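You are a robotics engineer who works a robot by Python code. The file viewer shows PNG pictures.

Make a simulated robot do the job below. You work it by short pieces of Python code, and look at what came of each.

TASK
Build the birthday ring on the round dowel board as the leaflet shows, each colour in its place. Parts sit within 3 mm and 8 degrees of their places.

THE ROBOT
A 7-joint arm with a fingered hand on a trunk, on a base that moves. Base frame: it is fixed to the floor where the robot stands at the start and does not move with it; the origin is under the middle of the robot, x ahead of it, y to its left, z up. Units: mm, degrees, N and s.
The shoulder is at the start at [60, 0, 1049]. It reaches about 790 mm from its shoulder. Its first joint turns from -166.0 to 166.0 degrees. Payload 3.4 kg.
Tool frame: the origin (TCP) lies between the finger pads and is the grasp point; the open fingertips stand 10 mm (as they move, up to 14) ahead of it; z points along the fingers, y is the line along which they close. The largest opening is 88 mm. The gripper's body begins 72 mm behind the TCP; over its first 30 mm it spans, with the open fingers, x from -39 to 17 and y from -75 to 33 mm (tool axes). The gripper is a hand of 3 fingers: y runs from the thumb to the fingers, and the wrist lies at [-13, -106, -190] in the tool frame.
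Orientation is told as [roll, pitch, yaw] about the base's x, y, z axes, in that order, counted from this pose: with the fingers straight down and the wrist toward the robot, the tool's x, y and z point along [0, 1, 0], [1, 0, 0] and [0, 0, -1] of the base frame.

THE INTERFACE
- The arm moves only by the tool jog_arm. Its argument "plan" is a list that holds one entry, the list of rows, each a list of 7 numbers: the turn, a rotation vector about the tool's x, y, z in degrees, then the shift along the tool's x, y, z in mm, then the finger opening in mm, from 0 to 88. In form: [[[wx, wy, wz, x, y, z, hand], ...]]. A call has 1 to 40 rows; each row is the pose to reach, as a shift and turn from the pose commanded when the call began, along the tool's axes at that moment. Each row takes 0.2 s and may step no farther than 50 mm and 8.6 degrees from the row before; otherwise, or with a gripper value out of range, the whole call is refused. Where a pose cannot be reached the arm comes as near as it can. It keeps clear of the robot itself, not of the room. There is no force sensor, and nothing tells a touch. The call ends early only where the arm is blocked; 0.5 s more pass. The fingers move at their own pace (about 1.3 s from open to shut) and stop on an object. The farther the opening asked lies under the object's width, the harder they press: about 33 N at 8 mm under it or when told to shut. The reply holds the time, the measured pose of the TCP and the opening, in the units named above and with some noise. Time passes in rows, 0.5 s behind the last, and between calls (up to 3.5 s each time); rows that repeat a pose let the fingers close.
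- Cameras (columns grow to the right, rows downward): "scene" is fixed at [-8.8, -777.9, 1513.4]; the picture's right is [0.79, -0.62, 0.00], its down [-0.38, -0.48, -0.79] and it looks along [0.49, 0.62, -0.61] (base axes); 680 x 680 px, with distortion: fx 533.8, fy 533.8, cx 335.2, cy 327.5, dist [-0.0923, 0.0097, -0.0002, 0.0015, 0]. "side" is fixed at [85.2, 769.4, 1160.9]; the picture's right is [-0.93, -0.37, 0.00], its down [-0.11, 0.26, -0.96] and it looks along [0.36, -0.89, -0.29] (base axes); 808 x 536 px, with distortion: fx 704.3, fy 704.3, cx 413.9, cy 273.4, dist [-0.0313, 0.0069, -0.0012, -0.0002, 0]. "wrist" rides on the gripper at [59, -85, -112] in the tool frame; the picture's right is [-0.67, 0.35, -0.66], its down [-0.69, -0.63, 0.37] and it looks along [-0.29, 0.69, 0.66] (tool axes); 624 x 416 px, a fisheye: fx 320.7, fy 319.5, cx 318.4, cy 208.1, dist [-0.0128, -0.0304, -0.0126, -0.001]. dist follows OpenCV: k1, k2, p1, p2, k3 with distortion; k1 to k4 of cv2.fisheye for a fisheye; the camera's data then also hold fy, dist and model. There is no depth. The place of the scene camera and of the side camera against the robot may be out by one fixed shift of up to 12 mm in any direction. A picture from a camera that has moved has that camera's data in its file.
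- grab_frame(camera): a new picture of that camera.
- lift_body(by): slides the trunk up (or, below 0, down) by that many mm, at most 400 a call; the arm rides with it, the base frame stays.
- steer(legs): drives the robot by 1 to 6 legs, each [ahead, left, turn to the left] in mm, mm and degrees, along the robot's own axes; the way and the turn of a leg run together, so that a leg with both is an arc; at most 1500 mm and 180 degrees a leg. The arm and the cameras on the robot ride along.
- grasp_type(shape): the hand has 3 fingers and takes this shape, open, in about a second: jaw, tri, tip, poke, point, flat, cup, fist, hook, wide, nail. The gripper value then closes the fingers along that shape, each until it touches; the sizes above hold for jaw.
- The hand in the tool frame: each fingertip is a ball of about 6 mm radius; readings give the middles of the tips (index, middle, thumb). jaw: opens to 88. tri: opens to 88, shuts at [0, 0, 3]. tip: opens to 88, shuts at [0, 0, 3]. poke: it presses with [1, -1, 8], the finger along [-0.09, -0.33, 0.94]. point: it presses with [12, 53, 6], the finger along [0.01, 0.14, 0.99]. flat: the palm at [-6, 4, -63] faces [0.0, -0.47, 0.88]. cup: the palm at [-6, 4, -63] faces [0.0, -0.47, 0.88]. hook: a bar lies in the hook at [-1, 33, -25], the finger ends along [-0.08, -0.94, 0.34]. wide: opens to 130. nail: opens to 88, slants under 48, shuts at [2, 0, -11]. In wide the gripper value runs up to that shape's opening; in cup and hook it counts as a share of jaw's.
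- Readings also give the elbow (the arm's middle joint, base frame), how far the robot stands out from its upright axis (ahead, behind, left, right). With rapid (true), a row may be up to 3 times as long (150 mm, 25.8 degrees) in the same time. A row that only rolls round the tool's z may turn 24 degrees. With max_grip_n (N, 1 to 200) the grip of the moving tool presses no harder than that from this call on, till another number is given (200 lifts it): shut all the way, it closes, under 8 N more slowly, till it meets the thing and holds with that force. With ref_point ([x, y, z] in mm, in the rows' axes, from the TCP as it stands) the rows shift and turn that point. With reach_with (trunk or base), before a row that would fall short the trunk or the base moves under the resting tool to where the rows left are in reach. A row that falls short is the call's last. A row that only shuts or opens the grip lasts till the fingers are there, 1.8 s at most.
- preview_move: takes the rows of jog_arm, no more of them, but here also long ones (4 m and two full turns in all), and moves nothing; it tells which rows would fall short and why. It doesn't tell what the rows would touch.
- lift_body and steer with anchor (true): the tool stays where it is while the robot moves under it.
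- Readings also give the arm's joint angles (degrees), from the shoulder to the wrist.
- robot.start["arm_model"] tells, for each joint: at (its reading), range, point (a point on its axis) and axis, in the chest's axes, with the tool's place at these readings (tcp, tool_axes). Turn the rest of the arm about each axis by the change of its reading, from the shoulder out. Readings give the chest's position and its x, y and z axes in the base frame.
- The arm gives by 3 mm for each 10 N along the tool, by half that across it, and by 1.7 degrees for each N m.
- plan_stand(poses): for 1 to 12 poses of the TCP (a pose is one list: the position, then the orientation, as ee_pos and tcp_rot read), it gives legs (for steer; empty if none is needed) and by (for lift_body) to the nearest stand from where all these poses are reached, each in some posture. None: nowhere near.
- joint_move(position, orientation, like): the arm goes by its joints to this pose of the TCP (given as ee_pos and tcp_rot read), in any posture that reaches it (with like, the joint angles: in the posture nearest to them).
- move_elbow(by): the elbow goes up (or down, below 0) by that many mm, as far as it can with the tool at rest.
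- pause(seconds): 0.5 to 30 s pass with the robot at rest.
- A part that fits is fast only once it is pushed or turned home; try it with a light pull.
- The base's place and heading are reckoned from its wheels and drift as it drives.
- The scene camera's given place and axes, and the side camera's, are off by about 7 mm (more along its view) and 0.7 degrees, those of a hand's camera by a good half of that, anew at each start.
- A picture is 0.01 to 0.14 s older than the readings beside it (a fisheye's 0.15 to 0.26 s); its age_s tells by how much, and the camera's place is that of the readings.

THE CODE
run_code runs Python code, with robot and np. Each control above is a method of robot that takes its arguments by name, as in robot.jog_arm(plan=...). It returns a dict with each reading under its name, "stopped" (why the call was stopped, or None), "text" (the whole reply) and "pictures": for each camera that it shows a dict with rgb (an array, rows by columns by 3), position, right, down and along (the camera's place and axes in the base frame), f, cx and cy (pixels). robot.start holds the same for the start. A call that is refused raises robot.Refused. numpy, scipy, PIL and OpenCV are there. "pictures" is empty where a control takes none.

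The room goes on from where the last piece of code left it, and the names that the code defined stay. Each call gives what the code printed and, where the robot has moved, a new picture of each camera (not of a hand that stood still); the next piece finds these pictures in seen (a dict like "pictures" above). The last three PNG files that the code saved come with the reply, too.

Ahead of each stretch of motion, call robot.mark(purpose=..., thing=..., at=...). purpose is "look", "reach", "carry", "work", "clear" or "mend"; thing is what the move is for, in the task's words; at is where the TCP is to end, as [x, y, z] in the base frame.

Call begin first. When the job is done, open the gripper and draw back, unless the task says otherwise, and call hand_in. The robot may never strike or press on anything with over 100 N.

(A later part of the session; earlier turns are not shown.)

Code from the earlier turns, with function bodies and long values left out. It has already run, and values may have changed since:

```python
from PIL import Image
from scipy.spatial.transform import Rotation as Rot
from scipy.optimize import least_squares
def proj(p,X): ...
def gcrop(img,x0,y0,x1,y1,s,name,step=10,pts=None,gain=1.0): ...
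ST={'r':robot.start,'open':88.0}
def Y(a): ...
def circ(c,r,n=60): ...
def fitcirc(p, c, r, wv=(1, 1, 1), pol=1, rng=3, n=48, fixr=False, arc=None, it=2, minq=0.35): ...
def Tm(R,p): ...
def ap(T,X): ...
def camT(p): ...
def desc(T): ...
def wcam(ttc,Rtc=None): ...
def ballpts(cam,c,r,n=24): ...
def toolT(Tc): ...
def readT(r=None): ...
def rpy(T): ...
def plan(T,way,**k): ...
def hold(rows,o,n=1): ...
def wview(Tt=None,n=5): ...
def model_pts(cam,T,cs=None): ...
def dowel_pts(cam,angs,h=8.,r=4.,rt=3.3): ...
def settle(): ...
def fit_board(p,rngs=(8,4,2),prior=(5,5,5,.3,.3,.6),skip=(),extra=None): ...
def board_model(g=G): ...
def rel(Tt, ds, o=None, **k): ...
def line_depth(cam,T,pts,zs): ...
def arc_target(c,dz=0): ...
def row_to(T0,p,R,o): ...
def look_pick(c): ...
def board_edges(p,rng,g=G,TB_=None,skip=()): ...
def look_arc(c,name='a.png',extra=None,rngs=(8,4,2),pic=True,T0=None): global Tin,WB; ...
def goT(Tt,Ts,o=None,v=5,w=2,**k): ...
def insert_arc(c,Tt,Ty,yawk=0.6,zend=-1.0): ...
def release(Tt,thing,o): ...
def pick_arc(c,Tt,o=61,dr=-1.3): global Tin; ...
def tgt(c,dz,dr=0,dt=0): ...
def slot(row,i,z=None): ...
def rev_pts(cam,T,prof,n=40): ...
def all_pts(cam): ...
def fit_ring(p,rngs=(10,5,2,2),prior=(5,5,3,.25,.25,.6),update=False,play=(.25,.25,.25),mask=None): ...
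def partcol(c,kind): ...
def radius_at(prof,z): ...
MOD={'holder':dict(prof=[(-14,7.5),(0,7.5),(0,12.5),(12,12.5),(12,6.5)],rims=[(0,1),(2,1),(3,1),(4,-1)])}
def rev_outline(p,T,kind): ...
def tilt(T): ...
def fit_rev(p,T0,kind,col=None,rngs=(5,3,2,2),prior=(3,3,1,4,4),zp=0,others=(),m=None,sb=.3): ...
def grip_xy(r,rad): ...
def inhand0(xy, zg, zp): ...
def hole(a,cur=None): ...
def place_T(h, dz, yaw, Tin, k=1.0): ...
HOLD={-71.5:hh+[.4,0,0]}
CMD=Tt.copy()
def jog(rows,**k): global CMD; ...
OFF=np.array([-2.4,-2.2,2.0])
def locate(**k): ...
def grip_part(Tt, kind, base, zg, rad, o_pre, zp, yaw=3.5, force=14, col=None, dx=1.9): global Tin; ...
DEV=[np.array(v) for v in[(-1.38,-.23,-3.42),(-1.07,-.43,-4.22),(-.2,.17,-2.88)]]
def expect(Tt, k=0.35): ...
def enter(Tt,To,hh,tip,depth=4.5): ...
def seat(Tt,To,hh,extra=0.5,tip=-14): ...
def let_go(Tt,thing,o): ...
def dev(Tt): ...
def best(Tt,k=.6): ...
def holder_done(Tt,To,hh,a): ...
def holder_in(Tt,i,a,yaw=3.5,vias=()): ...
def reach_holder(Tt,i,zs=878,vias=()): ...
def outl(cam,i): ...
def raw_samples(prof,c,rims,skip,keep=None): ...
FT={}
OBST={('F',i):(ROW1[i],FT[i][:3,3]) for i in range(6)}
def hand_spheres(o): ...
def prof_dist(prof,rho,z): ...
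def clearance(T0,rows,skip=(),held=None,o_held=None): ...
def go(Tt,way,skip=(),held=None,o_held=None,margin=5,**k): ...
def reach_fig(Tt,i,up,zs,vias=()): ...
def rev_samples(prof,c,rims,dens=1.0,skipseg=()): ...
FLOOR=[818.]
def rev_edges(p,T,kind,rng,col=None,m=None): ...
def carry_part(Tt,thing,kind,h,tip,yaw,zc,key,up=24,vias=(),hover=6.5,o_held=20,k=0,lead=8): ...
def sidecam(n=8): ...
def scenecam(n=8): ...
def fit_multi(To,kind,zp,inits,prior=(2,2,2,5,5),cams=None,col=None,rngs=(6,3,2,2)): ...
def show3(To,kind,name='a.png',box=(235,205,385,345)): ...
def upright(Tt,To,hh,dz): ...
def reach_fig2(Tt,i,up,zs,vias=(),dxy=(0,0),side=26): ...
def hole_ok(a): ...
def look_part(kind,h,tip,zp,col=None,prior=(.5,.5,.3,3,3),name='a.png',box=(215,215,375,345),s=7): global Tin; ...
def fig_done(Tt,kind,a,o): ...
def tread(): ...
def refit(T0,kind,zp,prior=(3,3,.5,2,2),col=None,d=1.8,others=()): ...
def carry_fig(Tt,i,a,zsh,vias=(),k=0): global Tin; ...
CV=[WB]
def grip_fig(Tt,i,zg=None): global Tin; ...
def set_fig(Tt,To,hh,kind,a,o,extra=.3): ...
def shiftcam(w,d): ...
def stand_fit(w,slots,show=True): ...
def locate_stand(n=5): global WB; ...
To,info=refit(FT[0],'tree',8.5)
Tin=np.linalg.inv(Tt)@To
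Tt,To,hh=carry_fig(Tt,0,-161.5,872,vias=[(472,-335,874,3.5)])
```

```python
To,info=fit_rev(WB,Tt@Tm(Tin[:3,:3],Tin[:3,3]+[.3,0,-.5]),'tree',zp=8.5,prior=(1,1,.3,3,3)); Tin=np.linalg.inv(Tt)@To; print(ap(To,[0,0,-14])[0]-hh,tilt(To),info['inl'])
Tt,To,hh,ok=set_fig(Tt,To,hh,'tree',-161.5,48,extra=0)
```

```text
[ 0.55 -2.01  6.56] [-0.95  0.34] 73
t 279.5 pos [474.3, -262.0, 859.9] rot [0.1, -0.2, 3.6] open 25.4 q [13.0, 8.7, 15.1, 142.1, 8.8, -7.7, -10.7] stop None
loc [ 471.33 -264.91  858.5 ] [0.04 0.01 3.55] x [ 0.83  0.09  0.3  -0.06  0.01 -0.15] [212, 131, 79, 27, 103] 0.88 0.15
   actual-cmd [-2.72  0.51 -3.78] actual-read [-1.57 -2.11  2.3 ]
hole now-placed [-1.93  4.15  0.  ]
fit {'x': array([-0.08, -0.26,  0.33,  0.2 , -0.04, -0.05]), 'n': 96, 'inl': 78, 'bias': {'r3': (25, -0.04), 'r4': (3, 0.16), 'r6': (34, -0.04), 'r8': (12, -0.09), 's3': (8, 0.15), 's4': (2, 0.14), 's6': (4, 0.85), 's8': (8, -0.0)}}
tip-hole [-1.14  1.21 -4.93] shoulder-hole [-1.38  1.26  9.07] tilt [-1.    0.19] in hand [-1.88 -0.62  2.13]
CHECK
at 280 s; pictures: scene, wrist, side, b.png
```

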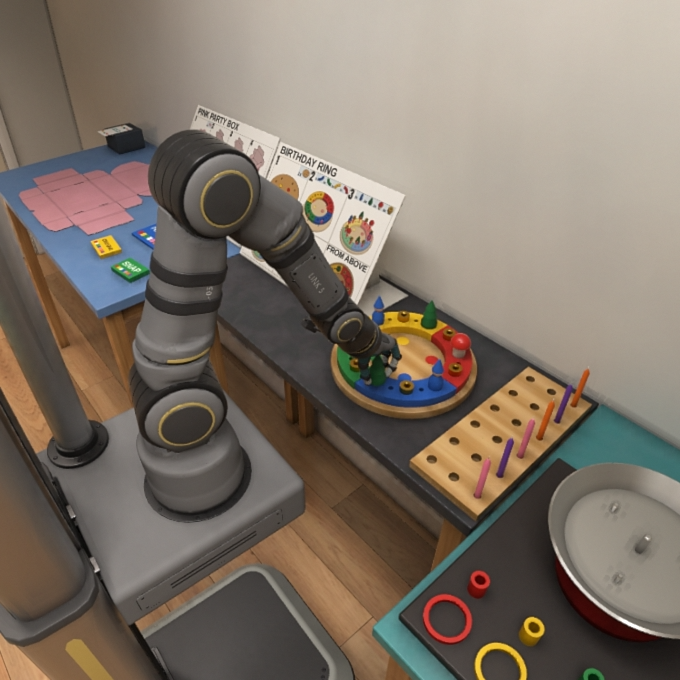

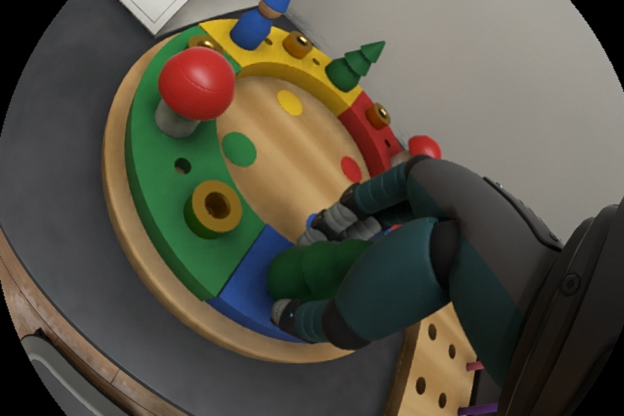

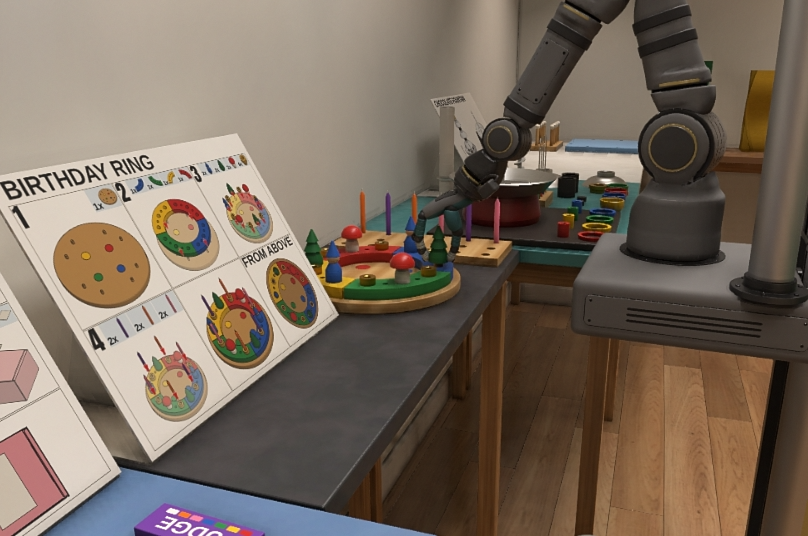

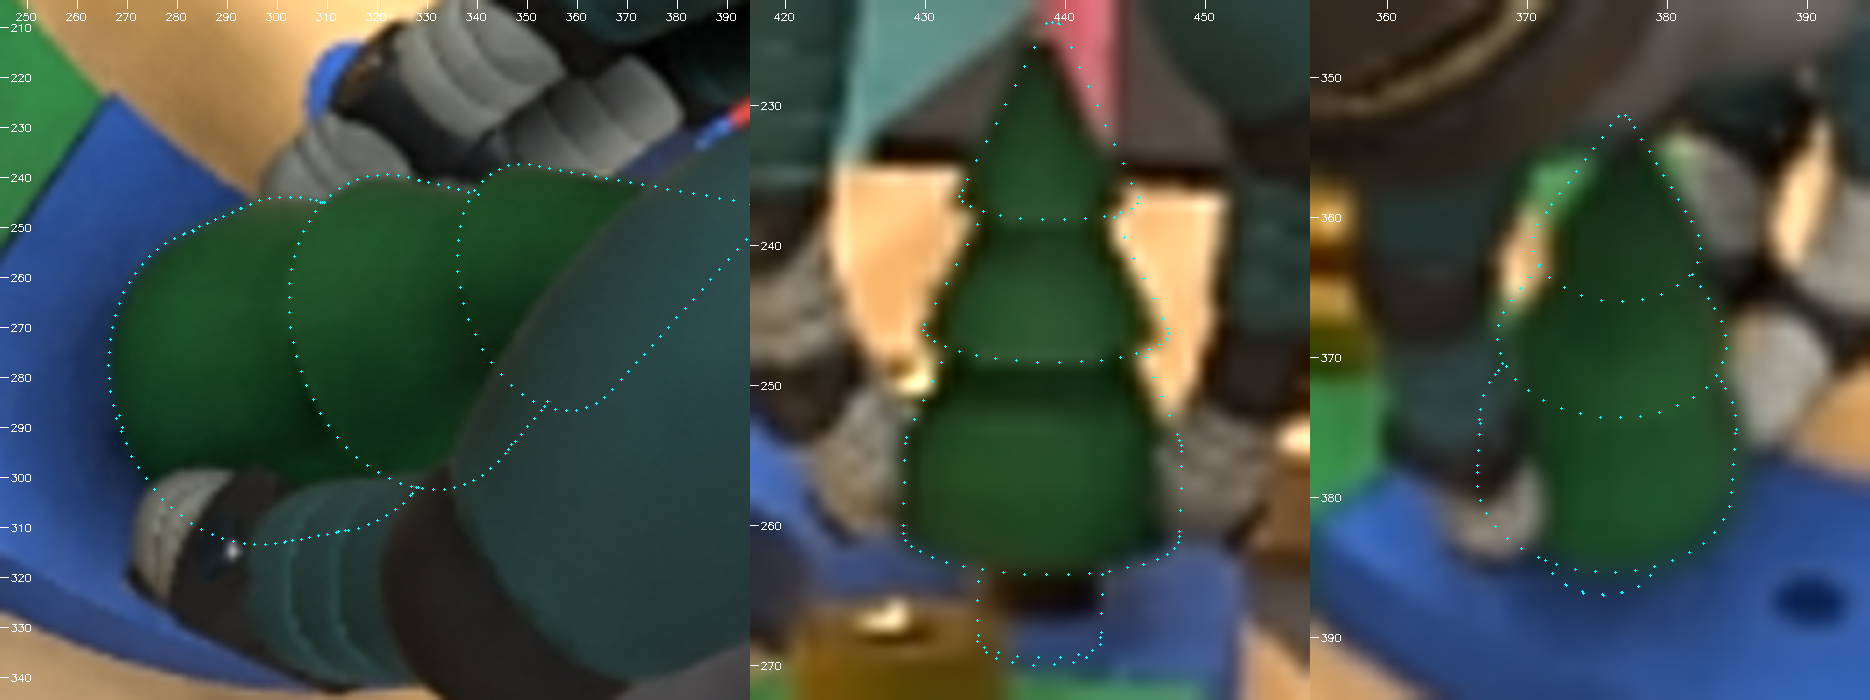

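```python
seat(Tt,To,hh,extra=0); settle()
Tt,To,hh=look_part('tree',-161.5,-14,8.5,prior=(1,1,1.5,3,3),name=None); e=To[:3,3]-hh
assert abs(e[2])<2.5 and np.hypot(*e[:2])<1.8, e
Tt=fig_done(Tt,'tree',-161.5,48)
```

```text
t 281.2 pos [474.5, -265.0, 849.6] rot [0.1, 0.0, 3.7] open 25.4 q [13.1, 11.2, 14.9, 141.7, 8.4, -9.7, -10.9] stop None
loc [ 473.04 -266.14  850.41] [0.15 0.   3.61] x [ 0.94  1.06 -1.19  0.05  0.01 -0.09] [220, 130, 80, 15, 110] 0.86 0.15
   actual-cmd [-1.99  0.28 -2.75] actual-read [-1.46 -1.14  0.81]
hole now-placed [-0.4  -0.22  0.  ]
fit {'x': array([-0.13,  0.68, -0.25,  1.16,  0.8 , -0.07]), 'n': 93, 'inl': 76, 'bias': {'r3': (18, -0.03), 'r4': (3, 0.28), 'r6': (34, -0.2), 'r8': (13, -0.06), 's3': (8, 0.21), 's4': (2, -0.35), 's6': (7, 0.32), 's8': (8, 0.05)}}
tip-hole [  0.52   1.39 -13.28] shoulder-hole [0.47 1.12 0.72] tilt [-0.2  -1.07] in hand [-1.19 -0.7   2.39]
t 283.3 pos [475.3, -263.0, 847.7] rot [0.1, 0.0, 3.7] open 49.0 q [12.9, 11.3, 14.8, 141.8, 8.5, -9.8, -11.0] stop None
loc [ 472.82 -265.96  850.  ] [0.1  0.05 3.65] x [-0.08 -0.76  0.3  -0.01  0.05 -0.05] [197, 131, 79, 19, 105] 0.86 0.16
   actual-cmd [-2.21  0.46 -3.16] actual-read [-2.48 -2.96  2.3 ]
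seated [-0.35  0.56 -1.  ] [ 0.1  -0.96] 102 77
at 283 s; pictures: scene, wrist, side, c.png
```

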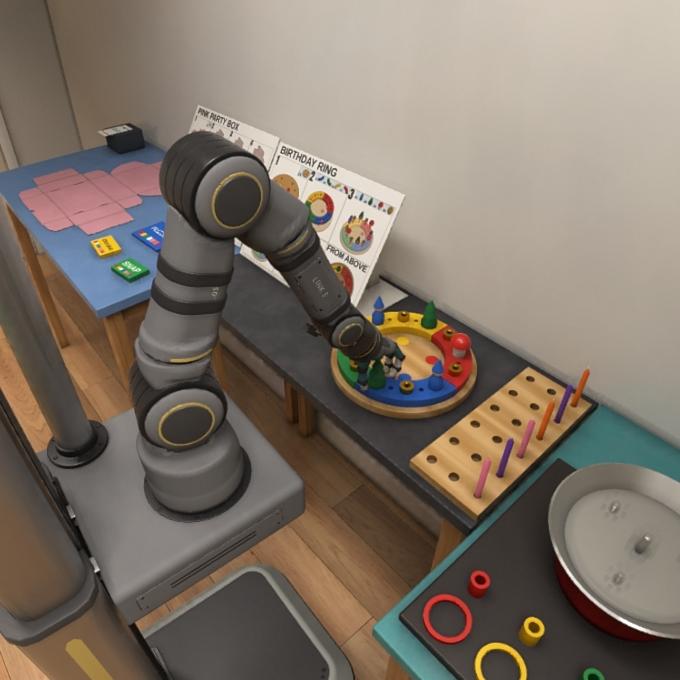

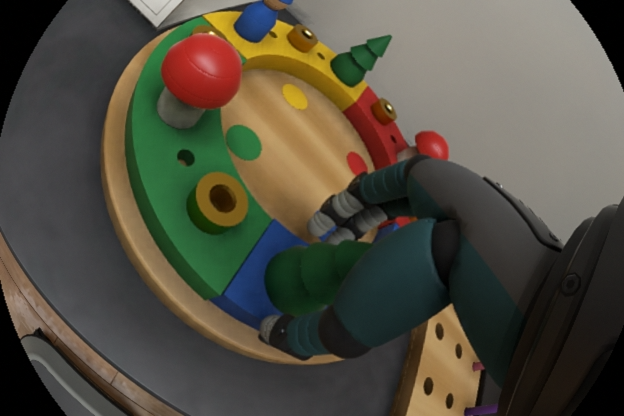

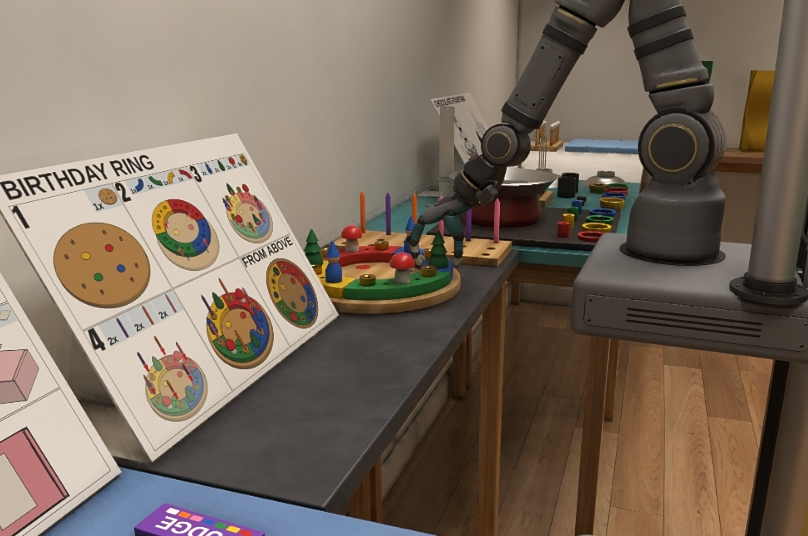

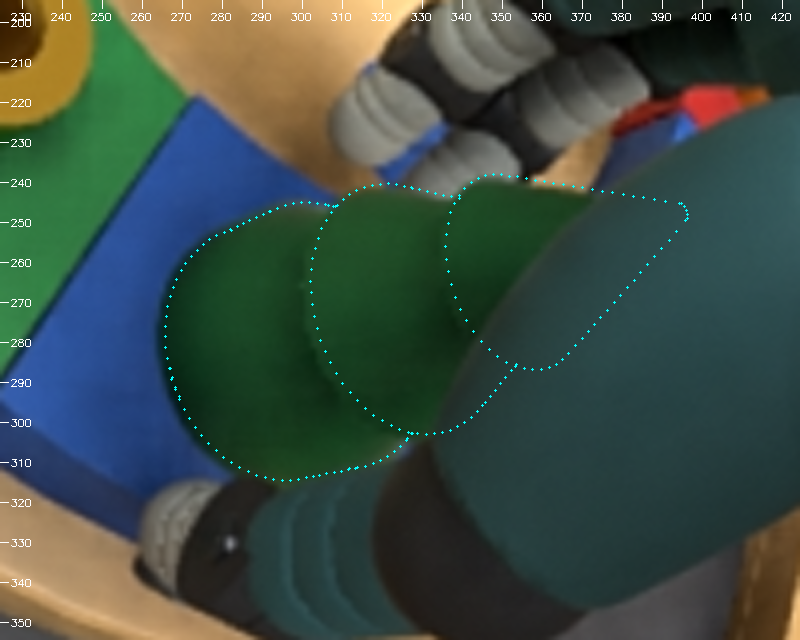

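```python
print(MOD['candle']); print({k:v for k,v in OBST.items() if k[0]=='C'}); print(HOLD)
CCOL=['pink','purple','pink','orange','purple','orange']
FLOOR[0]=818
ims=[]
for w in (CV[0],CV[-1]):
    pts=np.vstack([rev_outline(w,Tm(np.eye(3),OBST[('C',i)][1]),'candle')[::2] for i in range(2,6)])
    ims.append(gcrop(w['rgb'],385,70,515,185,7,None,gain=1.4,pts=pts))
Image.fromarray(np.hstack(ims)).save('a.png')
q=sidecam()
pts=np.vstack([rev_outline(q,Tm(np.eye(3),OBST[('C',i)][1]),'candle')[::3] for i in range(6)])
gcrop(q['rgb'],350,183,510,253,11,'b.png',gain=1.3,pts=pts)
```

```text
{'prof': [(0, 4.2), (1, 5), (96, 5), (102, 2), (102, 0.7), (108, 0.7)], 'rims': [(0, 1), (1, 1)]}
{('C', 0): ('candle', array([ 447.05, -530.82,  805.  ])), ('C', 1): ('candle', array([ 503.94, -527.34,  805.  ])), ('C', 2): ('candle', array([ 560.84, -523.86,  805.  ])), ('C', 3): ('candle', array([ 617.73, -520.38,  805.  ])), ('C', 4): ('candle', array([ 674.62, -516.9 ,  805.  ])), ('C', 5): ('candle', array([ 731.52, -513.42,  805.  ]))}
{-71.5: array([ 604.48, -334.47,  838.8 ]), 48.5: array([ 640.36, -156.89,  838.8 ]), -11.5: array([ 673.34, -255.68,  838.8 ]), 108.5: array([ 537.15, -136.21,  838.8 ]), 168.5: array([ 467.74, -213.82,  838.8 ]), -131.5: array([ 502.61, -313.46,  838.8 ])}
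at 283 s; pictures: a.png, b.png
```

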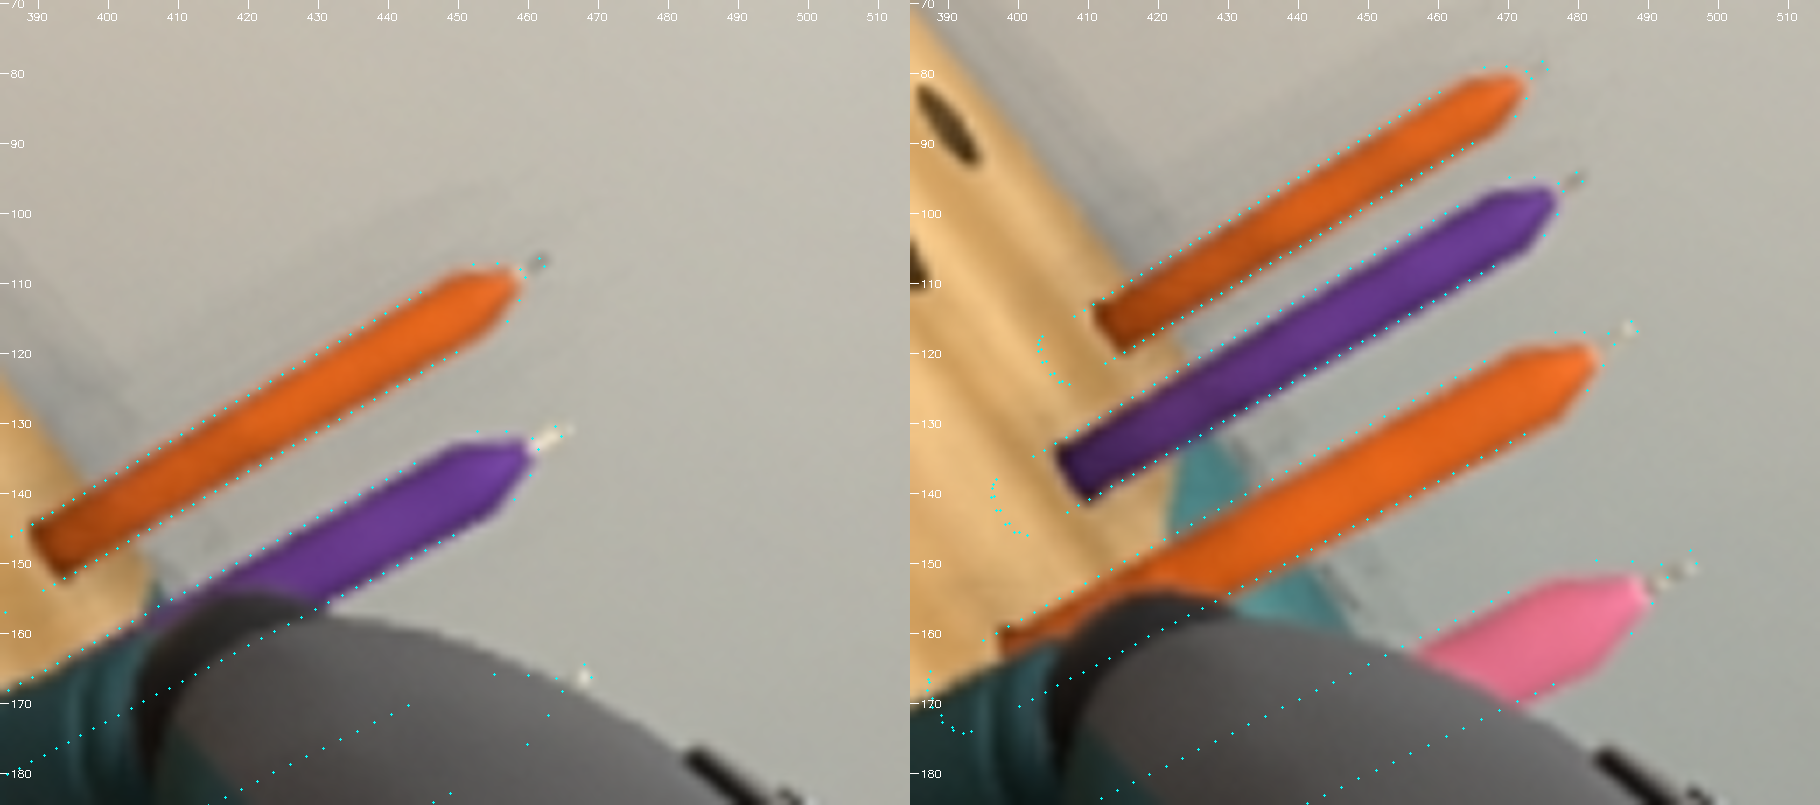

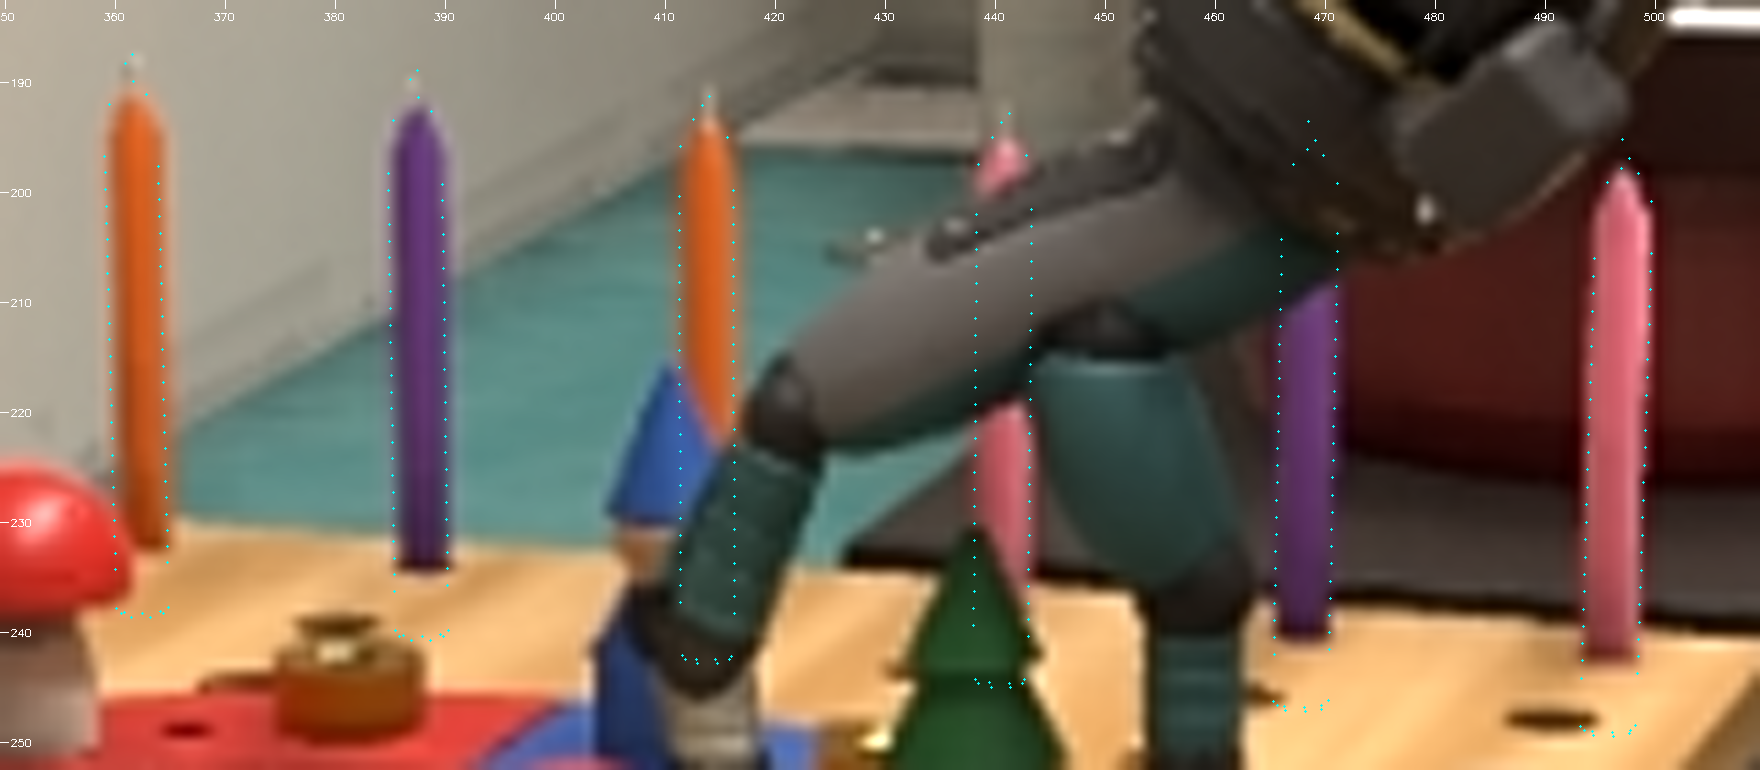

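```python
MOD['candle']={'prof':[(0,4.2),(1,4.9),(92,4.9),(101,1.8),(101,.7),(107,.7)],'rims':[(0,1),(1,1)]}
CT={i:Tm(np.eye(3),np.r_[OBST[('C',i)][1][:2],805.5]) for i in range(6)}
for w in (CV[0],CV[1],CV[2],CV[-1]):
    for i in (3,4,5):
        try:
            T,info=fit_rev(w,CT[i],'candle',CCOL[i],zp=10,prior=(1.5,1.5,2,1,1),rngs=(3,2,2)); print(i,info)
        except Exception as e: print(i,'ERR',e)
```

```text
3 ERR need at least one array to concatenate
4 {'x': array([-0.04, -0.16, -0.15,  0.05, -0.02,  0.07]), 'n': 58, 'inl': 58, 'bias': {'s1': (44, -0.02), 's2': (14, -0.02)}}
5 {'x': array([ 0.02,  0.01, -0.04,  0.06,  0.  ,  0.05]), 'n': 148, 'inl': 148, 'bias': {'s1': (136, -0.01), 's2': (12, -0.03)}}
3 {'x': array([-0.03,  0.03, -0.57, -0.1 ,  0.  ,  0.04]), 'n': 17, 'inl': 17, 'bias': {'s1': (3, -0.06), 's2': (14, 0.0)}}
4 {'x': array([ 0.16,  0.52, -0.61,  0.12, -0.07,  0.09]), 'n': 118, 'inl': 116, 'bias': {'s1': (104, -0.0), 's2': (14, -0.05)}}
5 {'x': array([ 0.21,  0.79, -0.4 ,  0.13, -0.04,  0.08]), 'n': 148, 'inl': 148, 'bias': {'s1': (136, -0.01), 's2': (12, -0.05)}}
3 {'x': array([-0.19, -0.69,  0.09,  0.05, -0.  ,  0.08]), 'n': 63, 'inl': 62, 'bias': {'s1': (49, -0.0), 's2': (14, -0.02)}}
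4 {'x': array([-0.18, -0.81,  0.28, -0.13,  0.05,  0.04]), 'n': 146, 'inl': 146, 'bias': {'s1': (134, -0.01), 's2': (12, 0.01)}}
5 {'x': array([-0.16, -0.78,  0.11, -0.15,  0.03,  0.03]), 'n': 148, 'inl': 148, 'bias': {'s1': (136, -0.01), 's2': (12, 0.0)}}
3 {'x': array([-0.15, -0.45, -0.31,  0.12, -0.05,  0.08]), 'n': 125, 'inl': 120, 'bias': {'s1': (111, -0.0), 's2': (14, -0.05)}}
4 {'x': array([-0.12, -0.48, -0.21,  0.03, -0.02,  0.07]), 'n': 147, 'inl': 147, 'bias': {'s1': (134, 0.0), 's2': (13, -0.05)}}
5 {'x': array([-0.1 , -0.42, -0.28, -0.01, -0.02,  0.05]), 'n': 148, 'inl': 148, 'bias': {'s1': (136, 0.0), 's2': (12, -0.03)}}
at 283 s; pictures: none, as the robot has not moved
```

```python
ZG=869.0; OC=32
for i in range(6): OBST[('C',i)]=('candle',CT[i][:3,3].copy())
def reach_candle(Tt,i,up,zs,yaw=3.5,vias=(),zh=891,margin=3,lead=.12):
    b=CT[i][:3,3]; Rg=Y(yaw); g=b+1.6*Rg[:,0]; p=Tt[:3,3]; o0=ST['open']; q=np.array(vias[0]) if len(vias) else g
    robot.mark(purpose='reach',thing=CCOL[i]+' candle',at=[float(g[0]),float(g[1]),ZG])
    last=np.array(vias[-1]) if len(vias) else p; v=(last[:2]-g[:2]); v/=np.linalg.norm(v); v=v+1.5*Rg[:2,0]; v/=np.linalg.norm(v)
    u=q[:2]-p[:2]; u/=np.linalg.norm(u)
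    go(Tt,[(p+[0,0,up],Tt[:3,:3],o0,20),(np.r_[p[:2]+22*u,max(zs,p[2]+up+4)],Tt[:3,:3],o0)]+[(np.array(v_,float),Rg,OC) for v_ in vias]+[(np.r_[g[:2]+40*v,zh+24],Rg,OC),(np.r_[g[:2]+3*v,zh+6],Rg,OC,22),(np.r_[g[:2],zh],Rg,OC,10)],margin=margin)
    FLOOR[0]=818
    settle(); Tt=locate_stand(); dev(Tt)
    T,info=fit_rev(WB,CT[i],'candle',CCOL[i],zp=10,prior=(1.2,1.2,.3,.5,.5),rngs=(4,2,2)); print(info); CT[i]=T
    gcrop(WB['rgb'],185,195,415,365,5,'a.png',gain=1.4,pts=rev_outline(WB,T,'candle'))
    return Tt
Tt=reach_candle(Tt,0,34,900,vias=[(470,-340,912)])
```

```text
clear [(5.9, ('P', -161.5)), (10.2, ('C', 0)), (17.1, ('C', 1))] 12
t 287.1 pos [446.4, -526.9, 888.9] rot [0.0, 0.1, 3.7] open 32.5 q [112.0, 44.1, 73.7, 121.6, -33.7, 21.9, -26.9] stop None
   stand fit [ 1.21 -1.21 -0.56] 12 0.3028048205023654
loc(stand) [ 445.31 -530.21  890.44] [-0.   0.1  3.7] actual-cmd [-3.65 -0.94 -4.72]
{'x': array([ 0.03, -0.78,  0.05,  0.01,  0.02, -0.15]), 'n': 138, 'inl': 133, 'bias': {'s1': (124, 0.0), 's2': (14, 0.16)}}
at 288 s; pictures: scene, wrist, side, a.png
```

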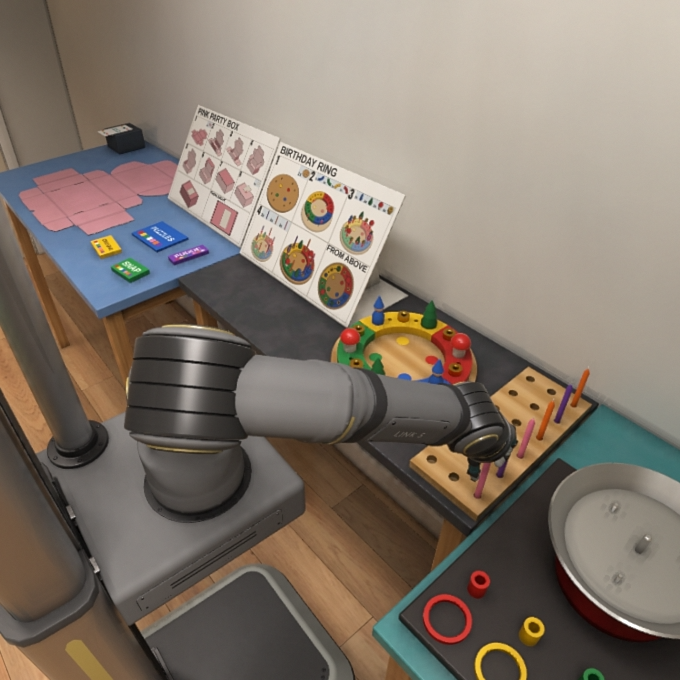

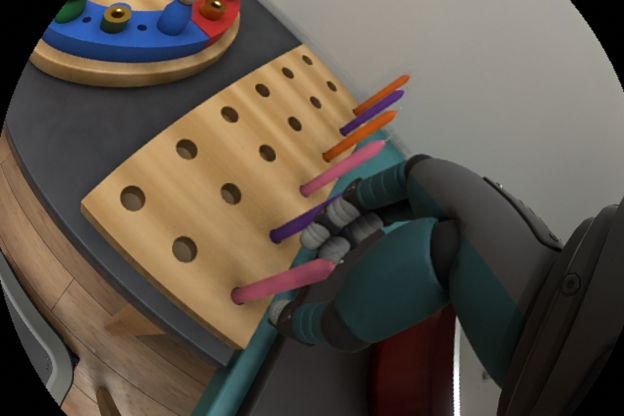

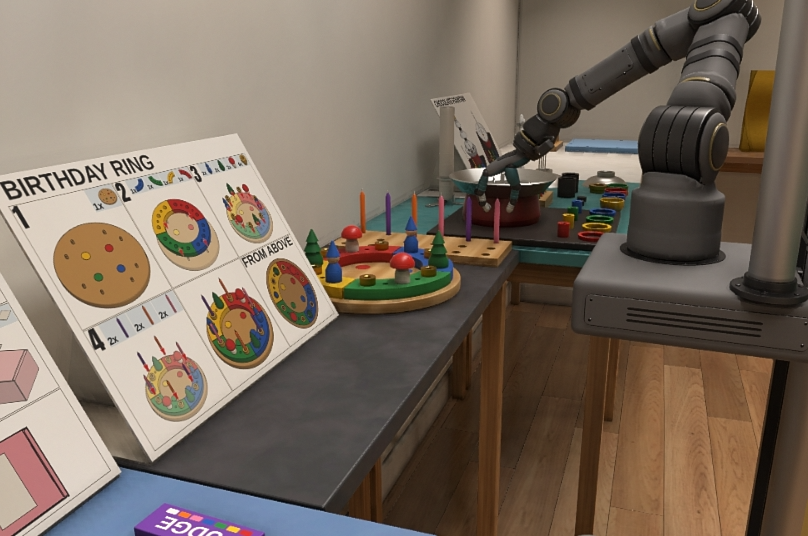

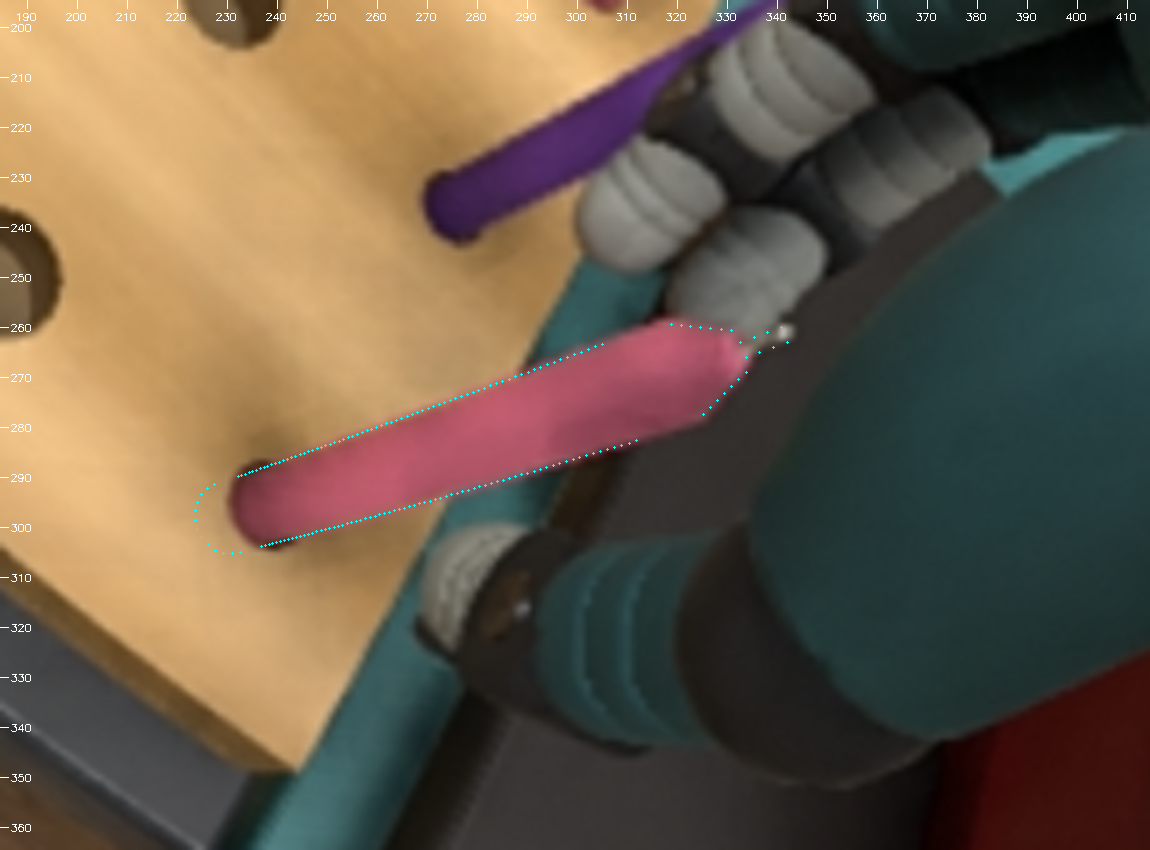

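```python
def showc(To,name='a.png',box=(205,205,405,345),hh=None):
    ex=lambda q:rev_outline(q,To,'candle')[::2] if hh is None else np.vstack([rev_outline(q,To,'candle')[::2],proj(q,circ(hh,12.5,30))])
    ims=[gcrop(WB['rgb'],*box,5,None,gain=1.5,pts=ex(WB))]
    for q in(sidecam(),scenecam()):
        c=proj(q,ap(To,[0,0,40]))[0].astype(int); h=43
        ims.append(gcrop(q['rgb'],c[0]-24,c[1]-h,c[0]+24,c[1]+h+2,8,None,gain=1.4,pts=ex(q)[::2]))
    Image.fromarray(np.hstack([i[:700] for i in ims])).save(name)
def grip_candle(Tt,i,yaw=3.5,force=8):
    global Tin
    Rg=Y(yaw); b=ap(CT[i],[0,0,60])[0]; g=np.r_[(b+1.8*Rg[:,0]-.7*Rg[:,1])[:2],ZG]; T0=best(Tt,.5)
    rows=plan(T0,[(g+[0,0,10],Rg,OC-6,11),(g,Rg,OC-10,7)]); c=clearance(T0,rows,skip=[('C',i)]); print('   clear',c); assert c[0][0]>3
    r=jog(hold(rows,0),max_grip_n=force); Tt=locate_stand(); dev(Tt)
    To,info=fit_rev(WB,CT[i],'candle',CCOL[i],zp=6,prior=(.6,.6,.2,2,2),rngs=(6,3,2,2)); Tin=np.linalg.inv(Tt)@To
    print('grip',r['fingertips'],info,'in hand',ap(Tin,[0,0,60])[0],'tilt',tilt(To))
    showc(To); return Tt
Tt=grip_candle(Tt,0)
```

```text
clear [(13.7, ('C', 1)), (69.5, ('C', 2)), (126.2, ('C', 3))]
t 290.3 pos [448.4, -527.8, 866.7] rot [0.0, 0.1, 3.7] open 5.7 q [108.4, 45.2, 68.8, 121.7, -35.4, 18.5, -26.6] stop None
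   stand fit [ 0.83 -0.03  0.43] 12 0.33641734274606766
loc(stand) [ 446.83 -530.03  869.13] [-0.   0.1  3.7] actual-cmd [-2.37 -0.65 -4.11]
grip [[4.9, 4.5, 3.2], [-9.0, 5.4, 4.0], [1.4, -8.7, 2.3]] {'x': array([-0.21, -0.34, -0.  ,  1.84, -0.15,  0.04]), 'n': 93, 'inl': 82, 'bias': {'s1': (93, 0.01)}} in hand [-3.64 -0.32  3.61] tilt [-0.13 -1.85]
at 290 s; pictures: scene, wrist, side, a.png
```

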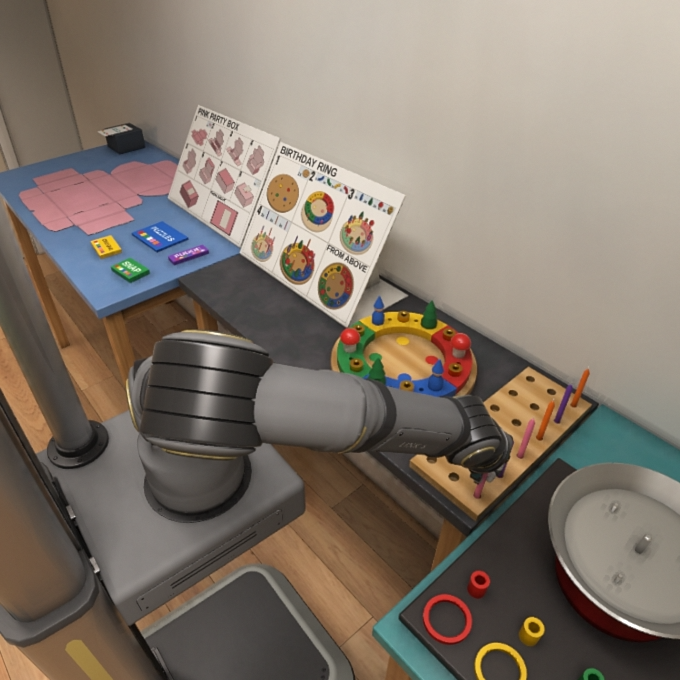

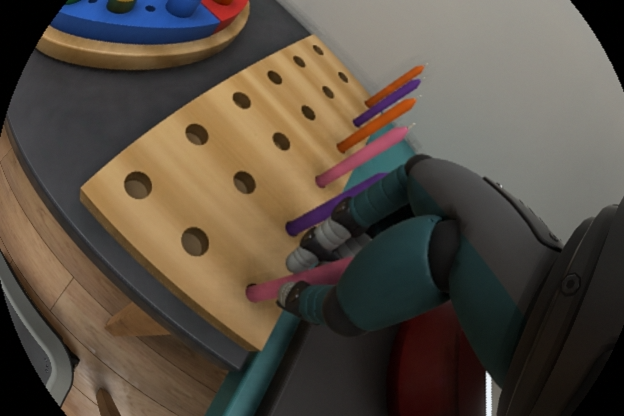

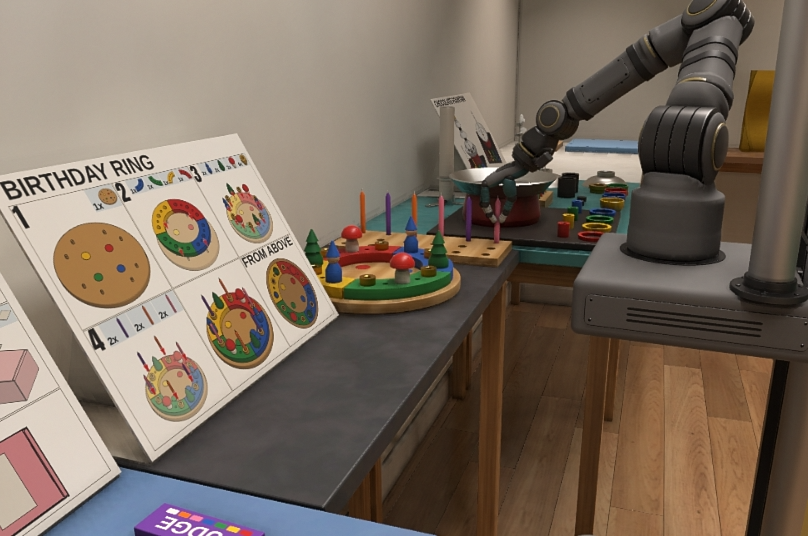

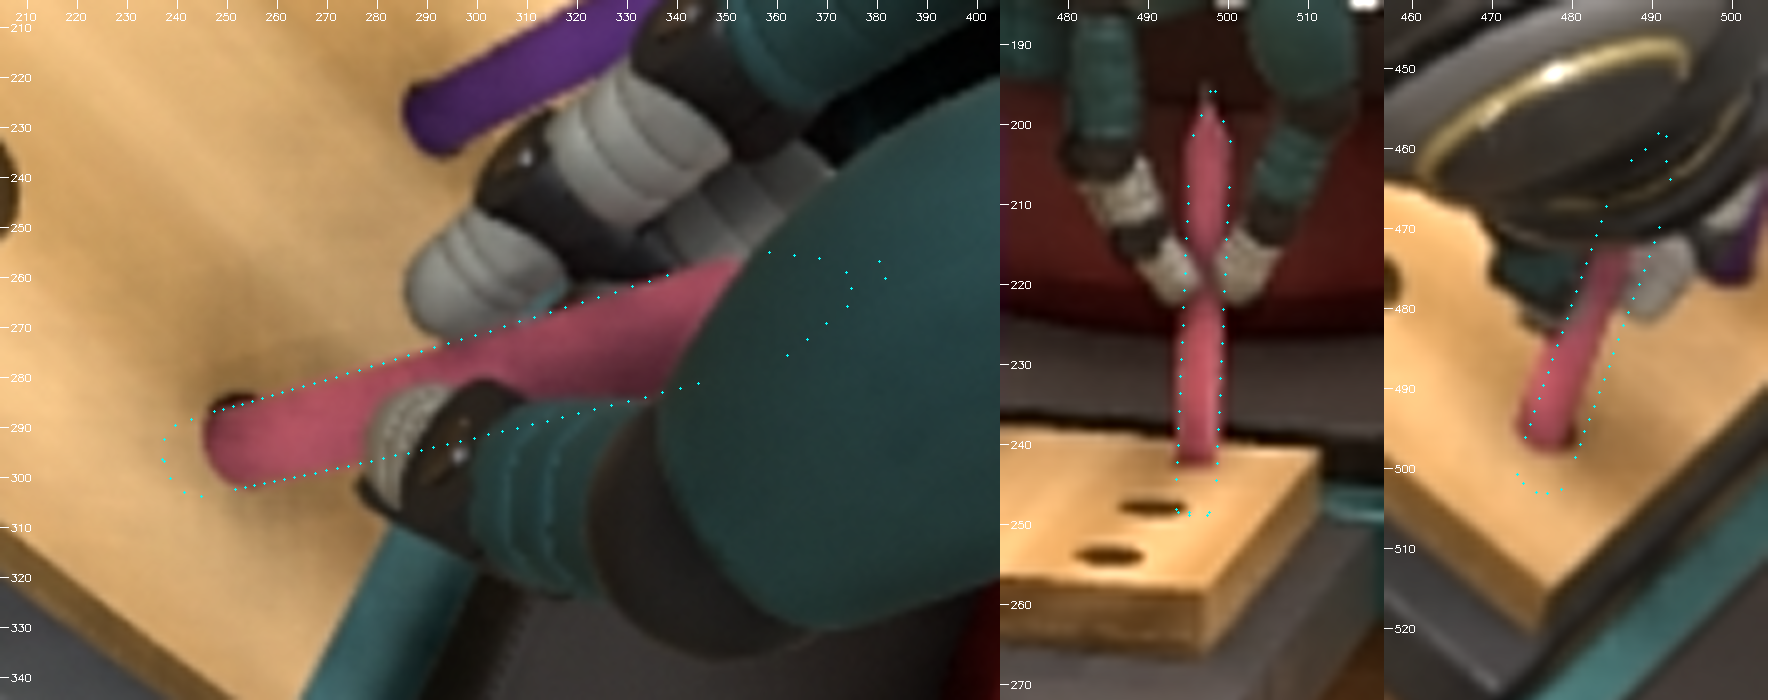

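```python
ZT=851.3; DEPTH=[12.0]
def locate_safe():
    global WB
    Tt=locate(); Tr=Tm(np.eye(3),OFF)@readT()
    ang=np.degrees(np.linalg.norm(Rot.from_matrix(Tr[:3,:3].T@Tt[:3,:3]).as_rotvec()))
    if ang>.8 or np.linalg.norm(Tt[:3,3]-Tr[:3,3])>4:
        print('   ring fit rejected',ang); WB=wview(Tr,5); Tt=Tr
    return Tt
def carry_candle(Tt,i,a,yaw=3.5,zb=875,vias=(),hover=7,k=0,up=22,margin=6):
    Tt=best(Tt); p=Tt[:3,3]; R=Tt[:3,:3]; h=np.r_[HOLD[a][:2],ZT]; A=place_T(h,hover,yaw,Tin,k=k); e=A[:3,3]; zt=Tin[2,3]
    robot.mark(purpose='carry',thing=CCOL[i]+' candle',at=[*map(float,e-[0,0,hover+DEPTH[0]])])
    q=vias[0] if len(vias) else e; u=np.array(q[:2])-p[:2]; u/=np.linalg.norm(u)
    q=vias[-1] if len(vias) else p; v=e[:2]-np.array(q[:2]); v/=np.linalg.norm(v)
    zl=(vias[-1][2] if len(vias) else zb)+zt
    way=[(p+[0,0,up],R,0,8),(np.r_[p[:2]+10*u,min(zb+zt,p[2]+up+26)],R,0,24)]+([(np.r_[p[:2]+45*u,zb+zt],R,0)] if zb+zt>p[2]+up+32 else [])+[(np.array([x,y,z+zt]),A[:3,:3],0) for x,y,z in vias]+[(np.r_[e[:2]-14*v,max(zl,e[2]+8)],A[:3,:3],0),(e+[0,0,4],A[:3,:3],0,16),(e,A[:3,:3],0,8)]
    go(Tt,way,skip=[('C',i),('H',a)],held='candle',o_held=5,margin=margin); OBST.pop(('C',i)); settle(); FLOOR[0]=ZT
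    Tt=locate_safe(); dev(Tt); return Tt
Tin=Tm(Tin[:3,:3],Tin[:3,3]); Tt=carry_candle(Tt,0,108.5,hover=10)
To=Tt@Tin; hh=np.r_[HOLD[108.5][:2],ZT]
print(ST['r']['fingertips']); showc(To,hh=hh)
```

```text
clear [(15.9, ('P', 138.5)), (16.7, ('C', 1)), (18.9, ('P', -161.5))] 17
t 294.4 pos [544.2, -134.7, 923.0] rot [-0.1, 0.0, 3.1] open 4.5 q [17.9, 19.9, 45.2, 116.8, -67.1, 27.4, 74.7] stop None
loc [ 542.39 -135.01  925.2 ] [-0.11  0.1   3.  ] x [ 0.89  1.59 -0.1  -0.11  0.1  -0.1 ] [153, 71, 78, 36, 76] 0.86 0.17
   actual-cmd [-0.23 -0.22 -2.77] actual-read [-1.51 -0.61  1.9 ]
[[4.9, 4.5, 3.2], [-9.0, 5.4, 4.0], [1.4, -8.7, 2.3]]
at 295 s; pictures: scene, wrist, side, a.png
```

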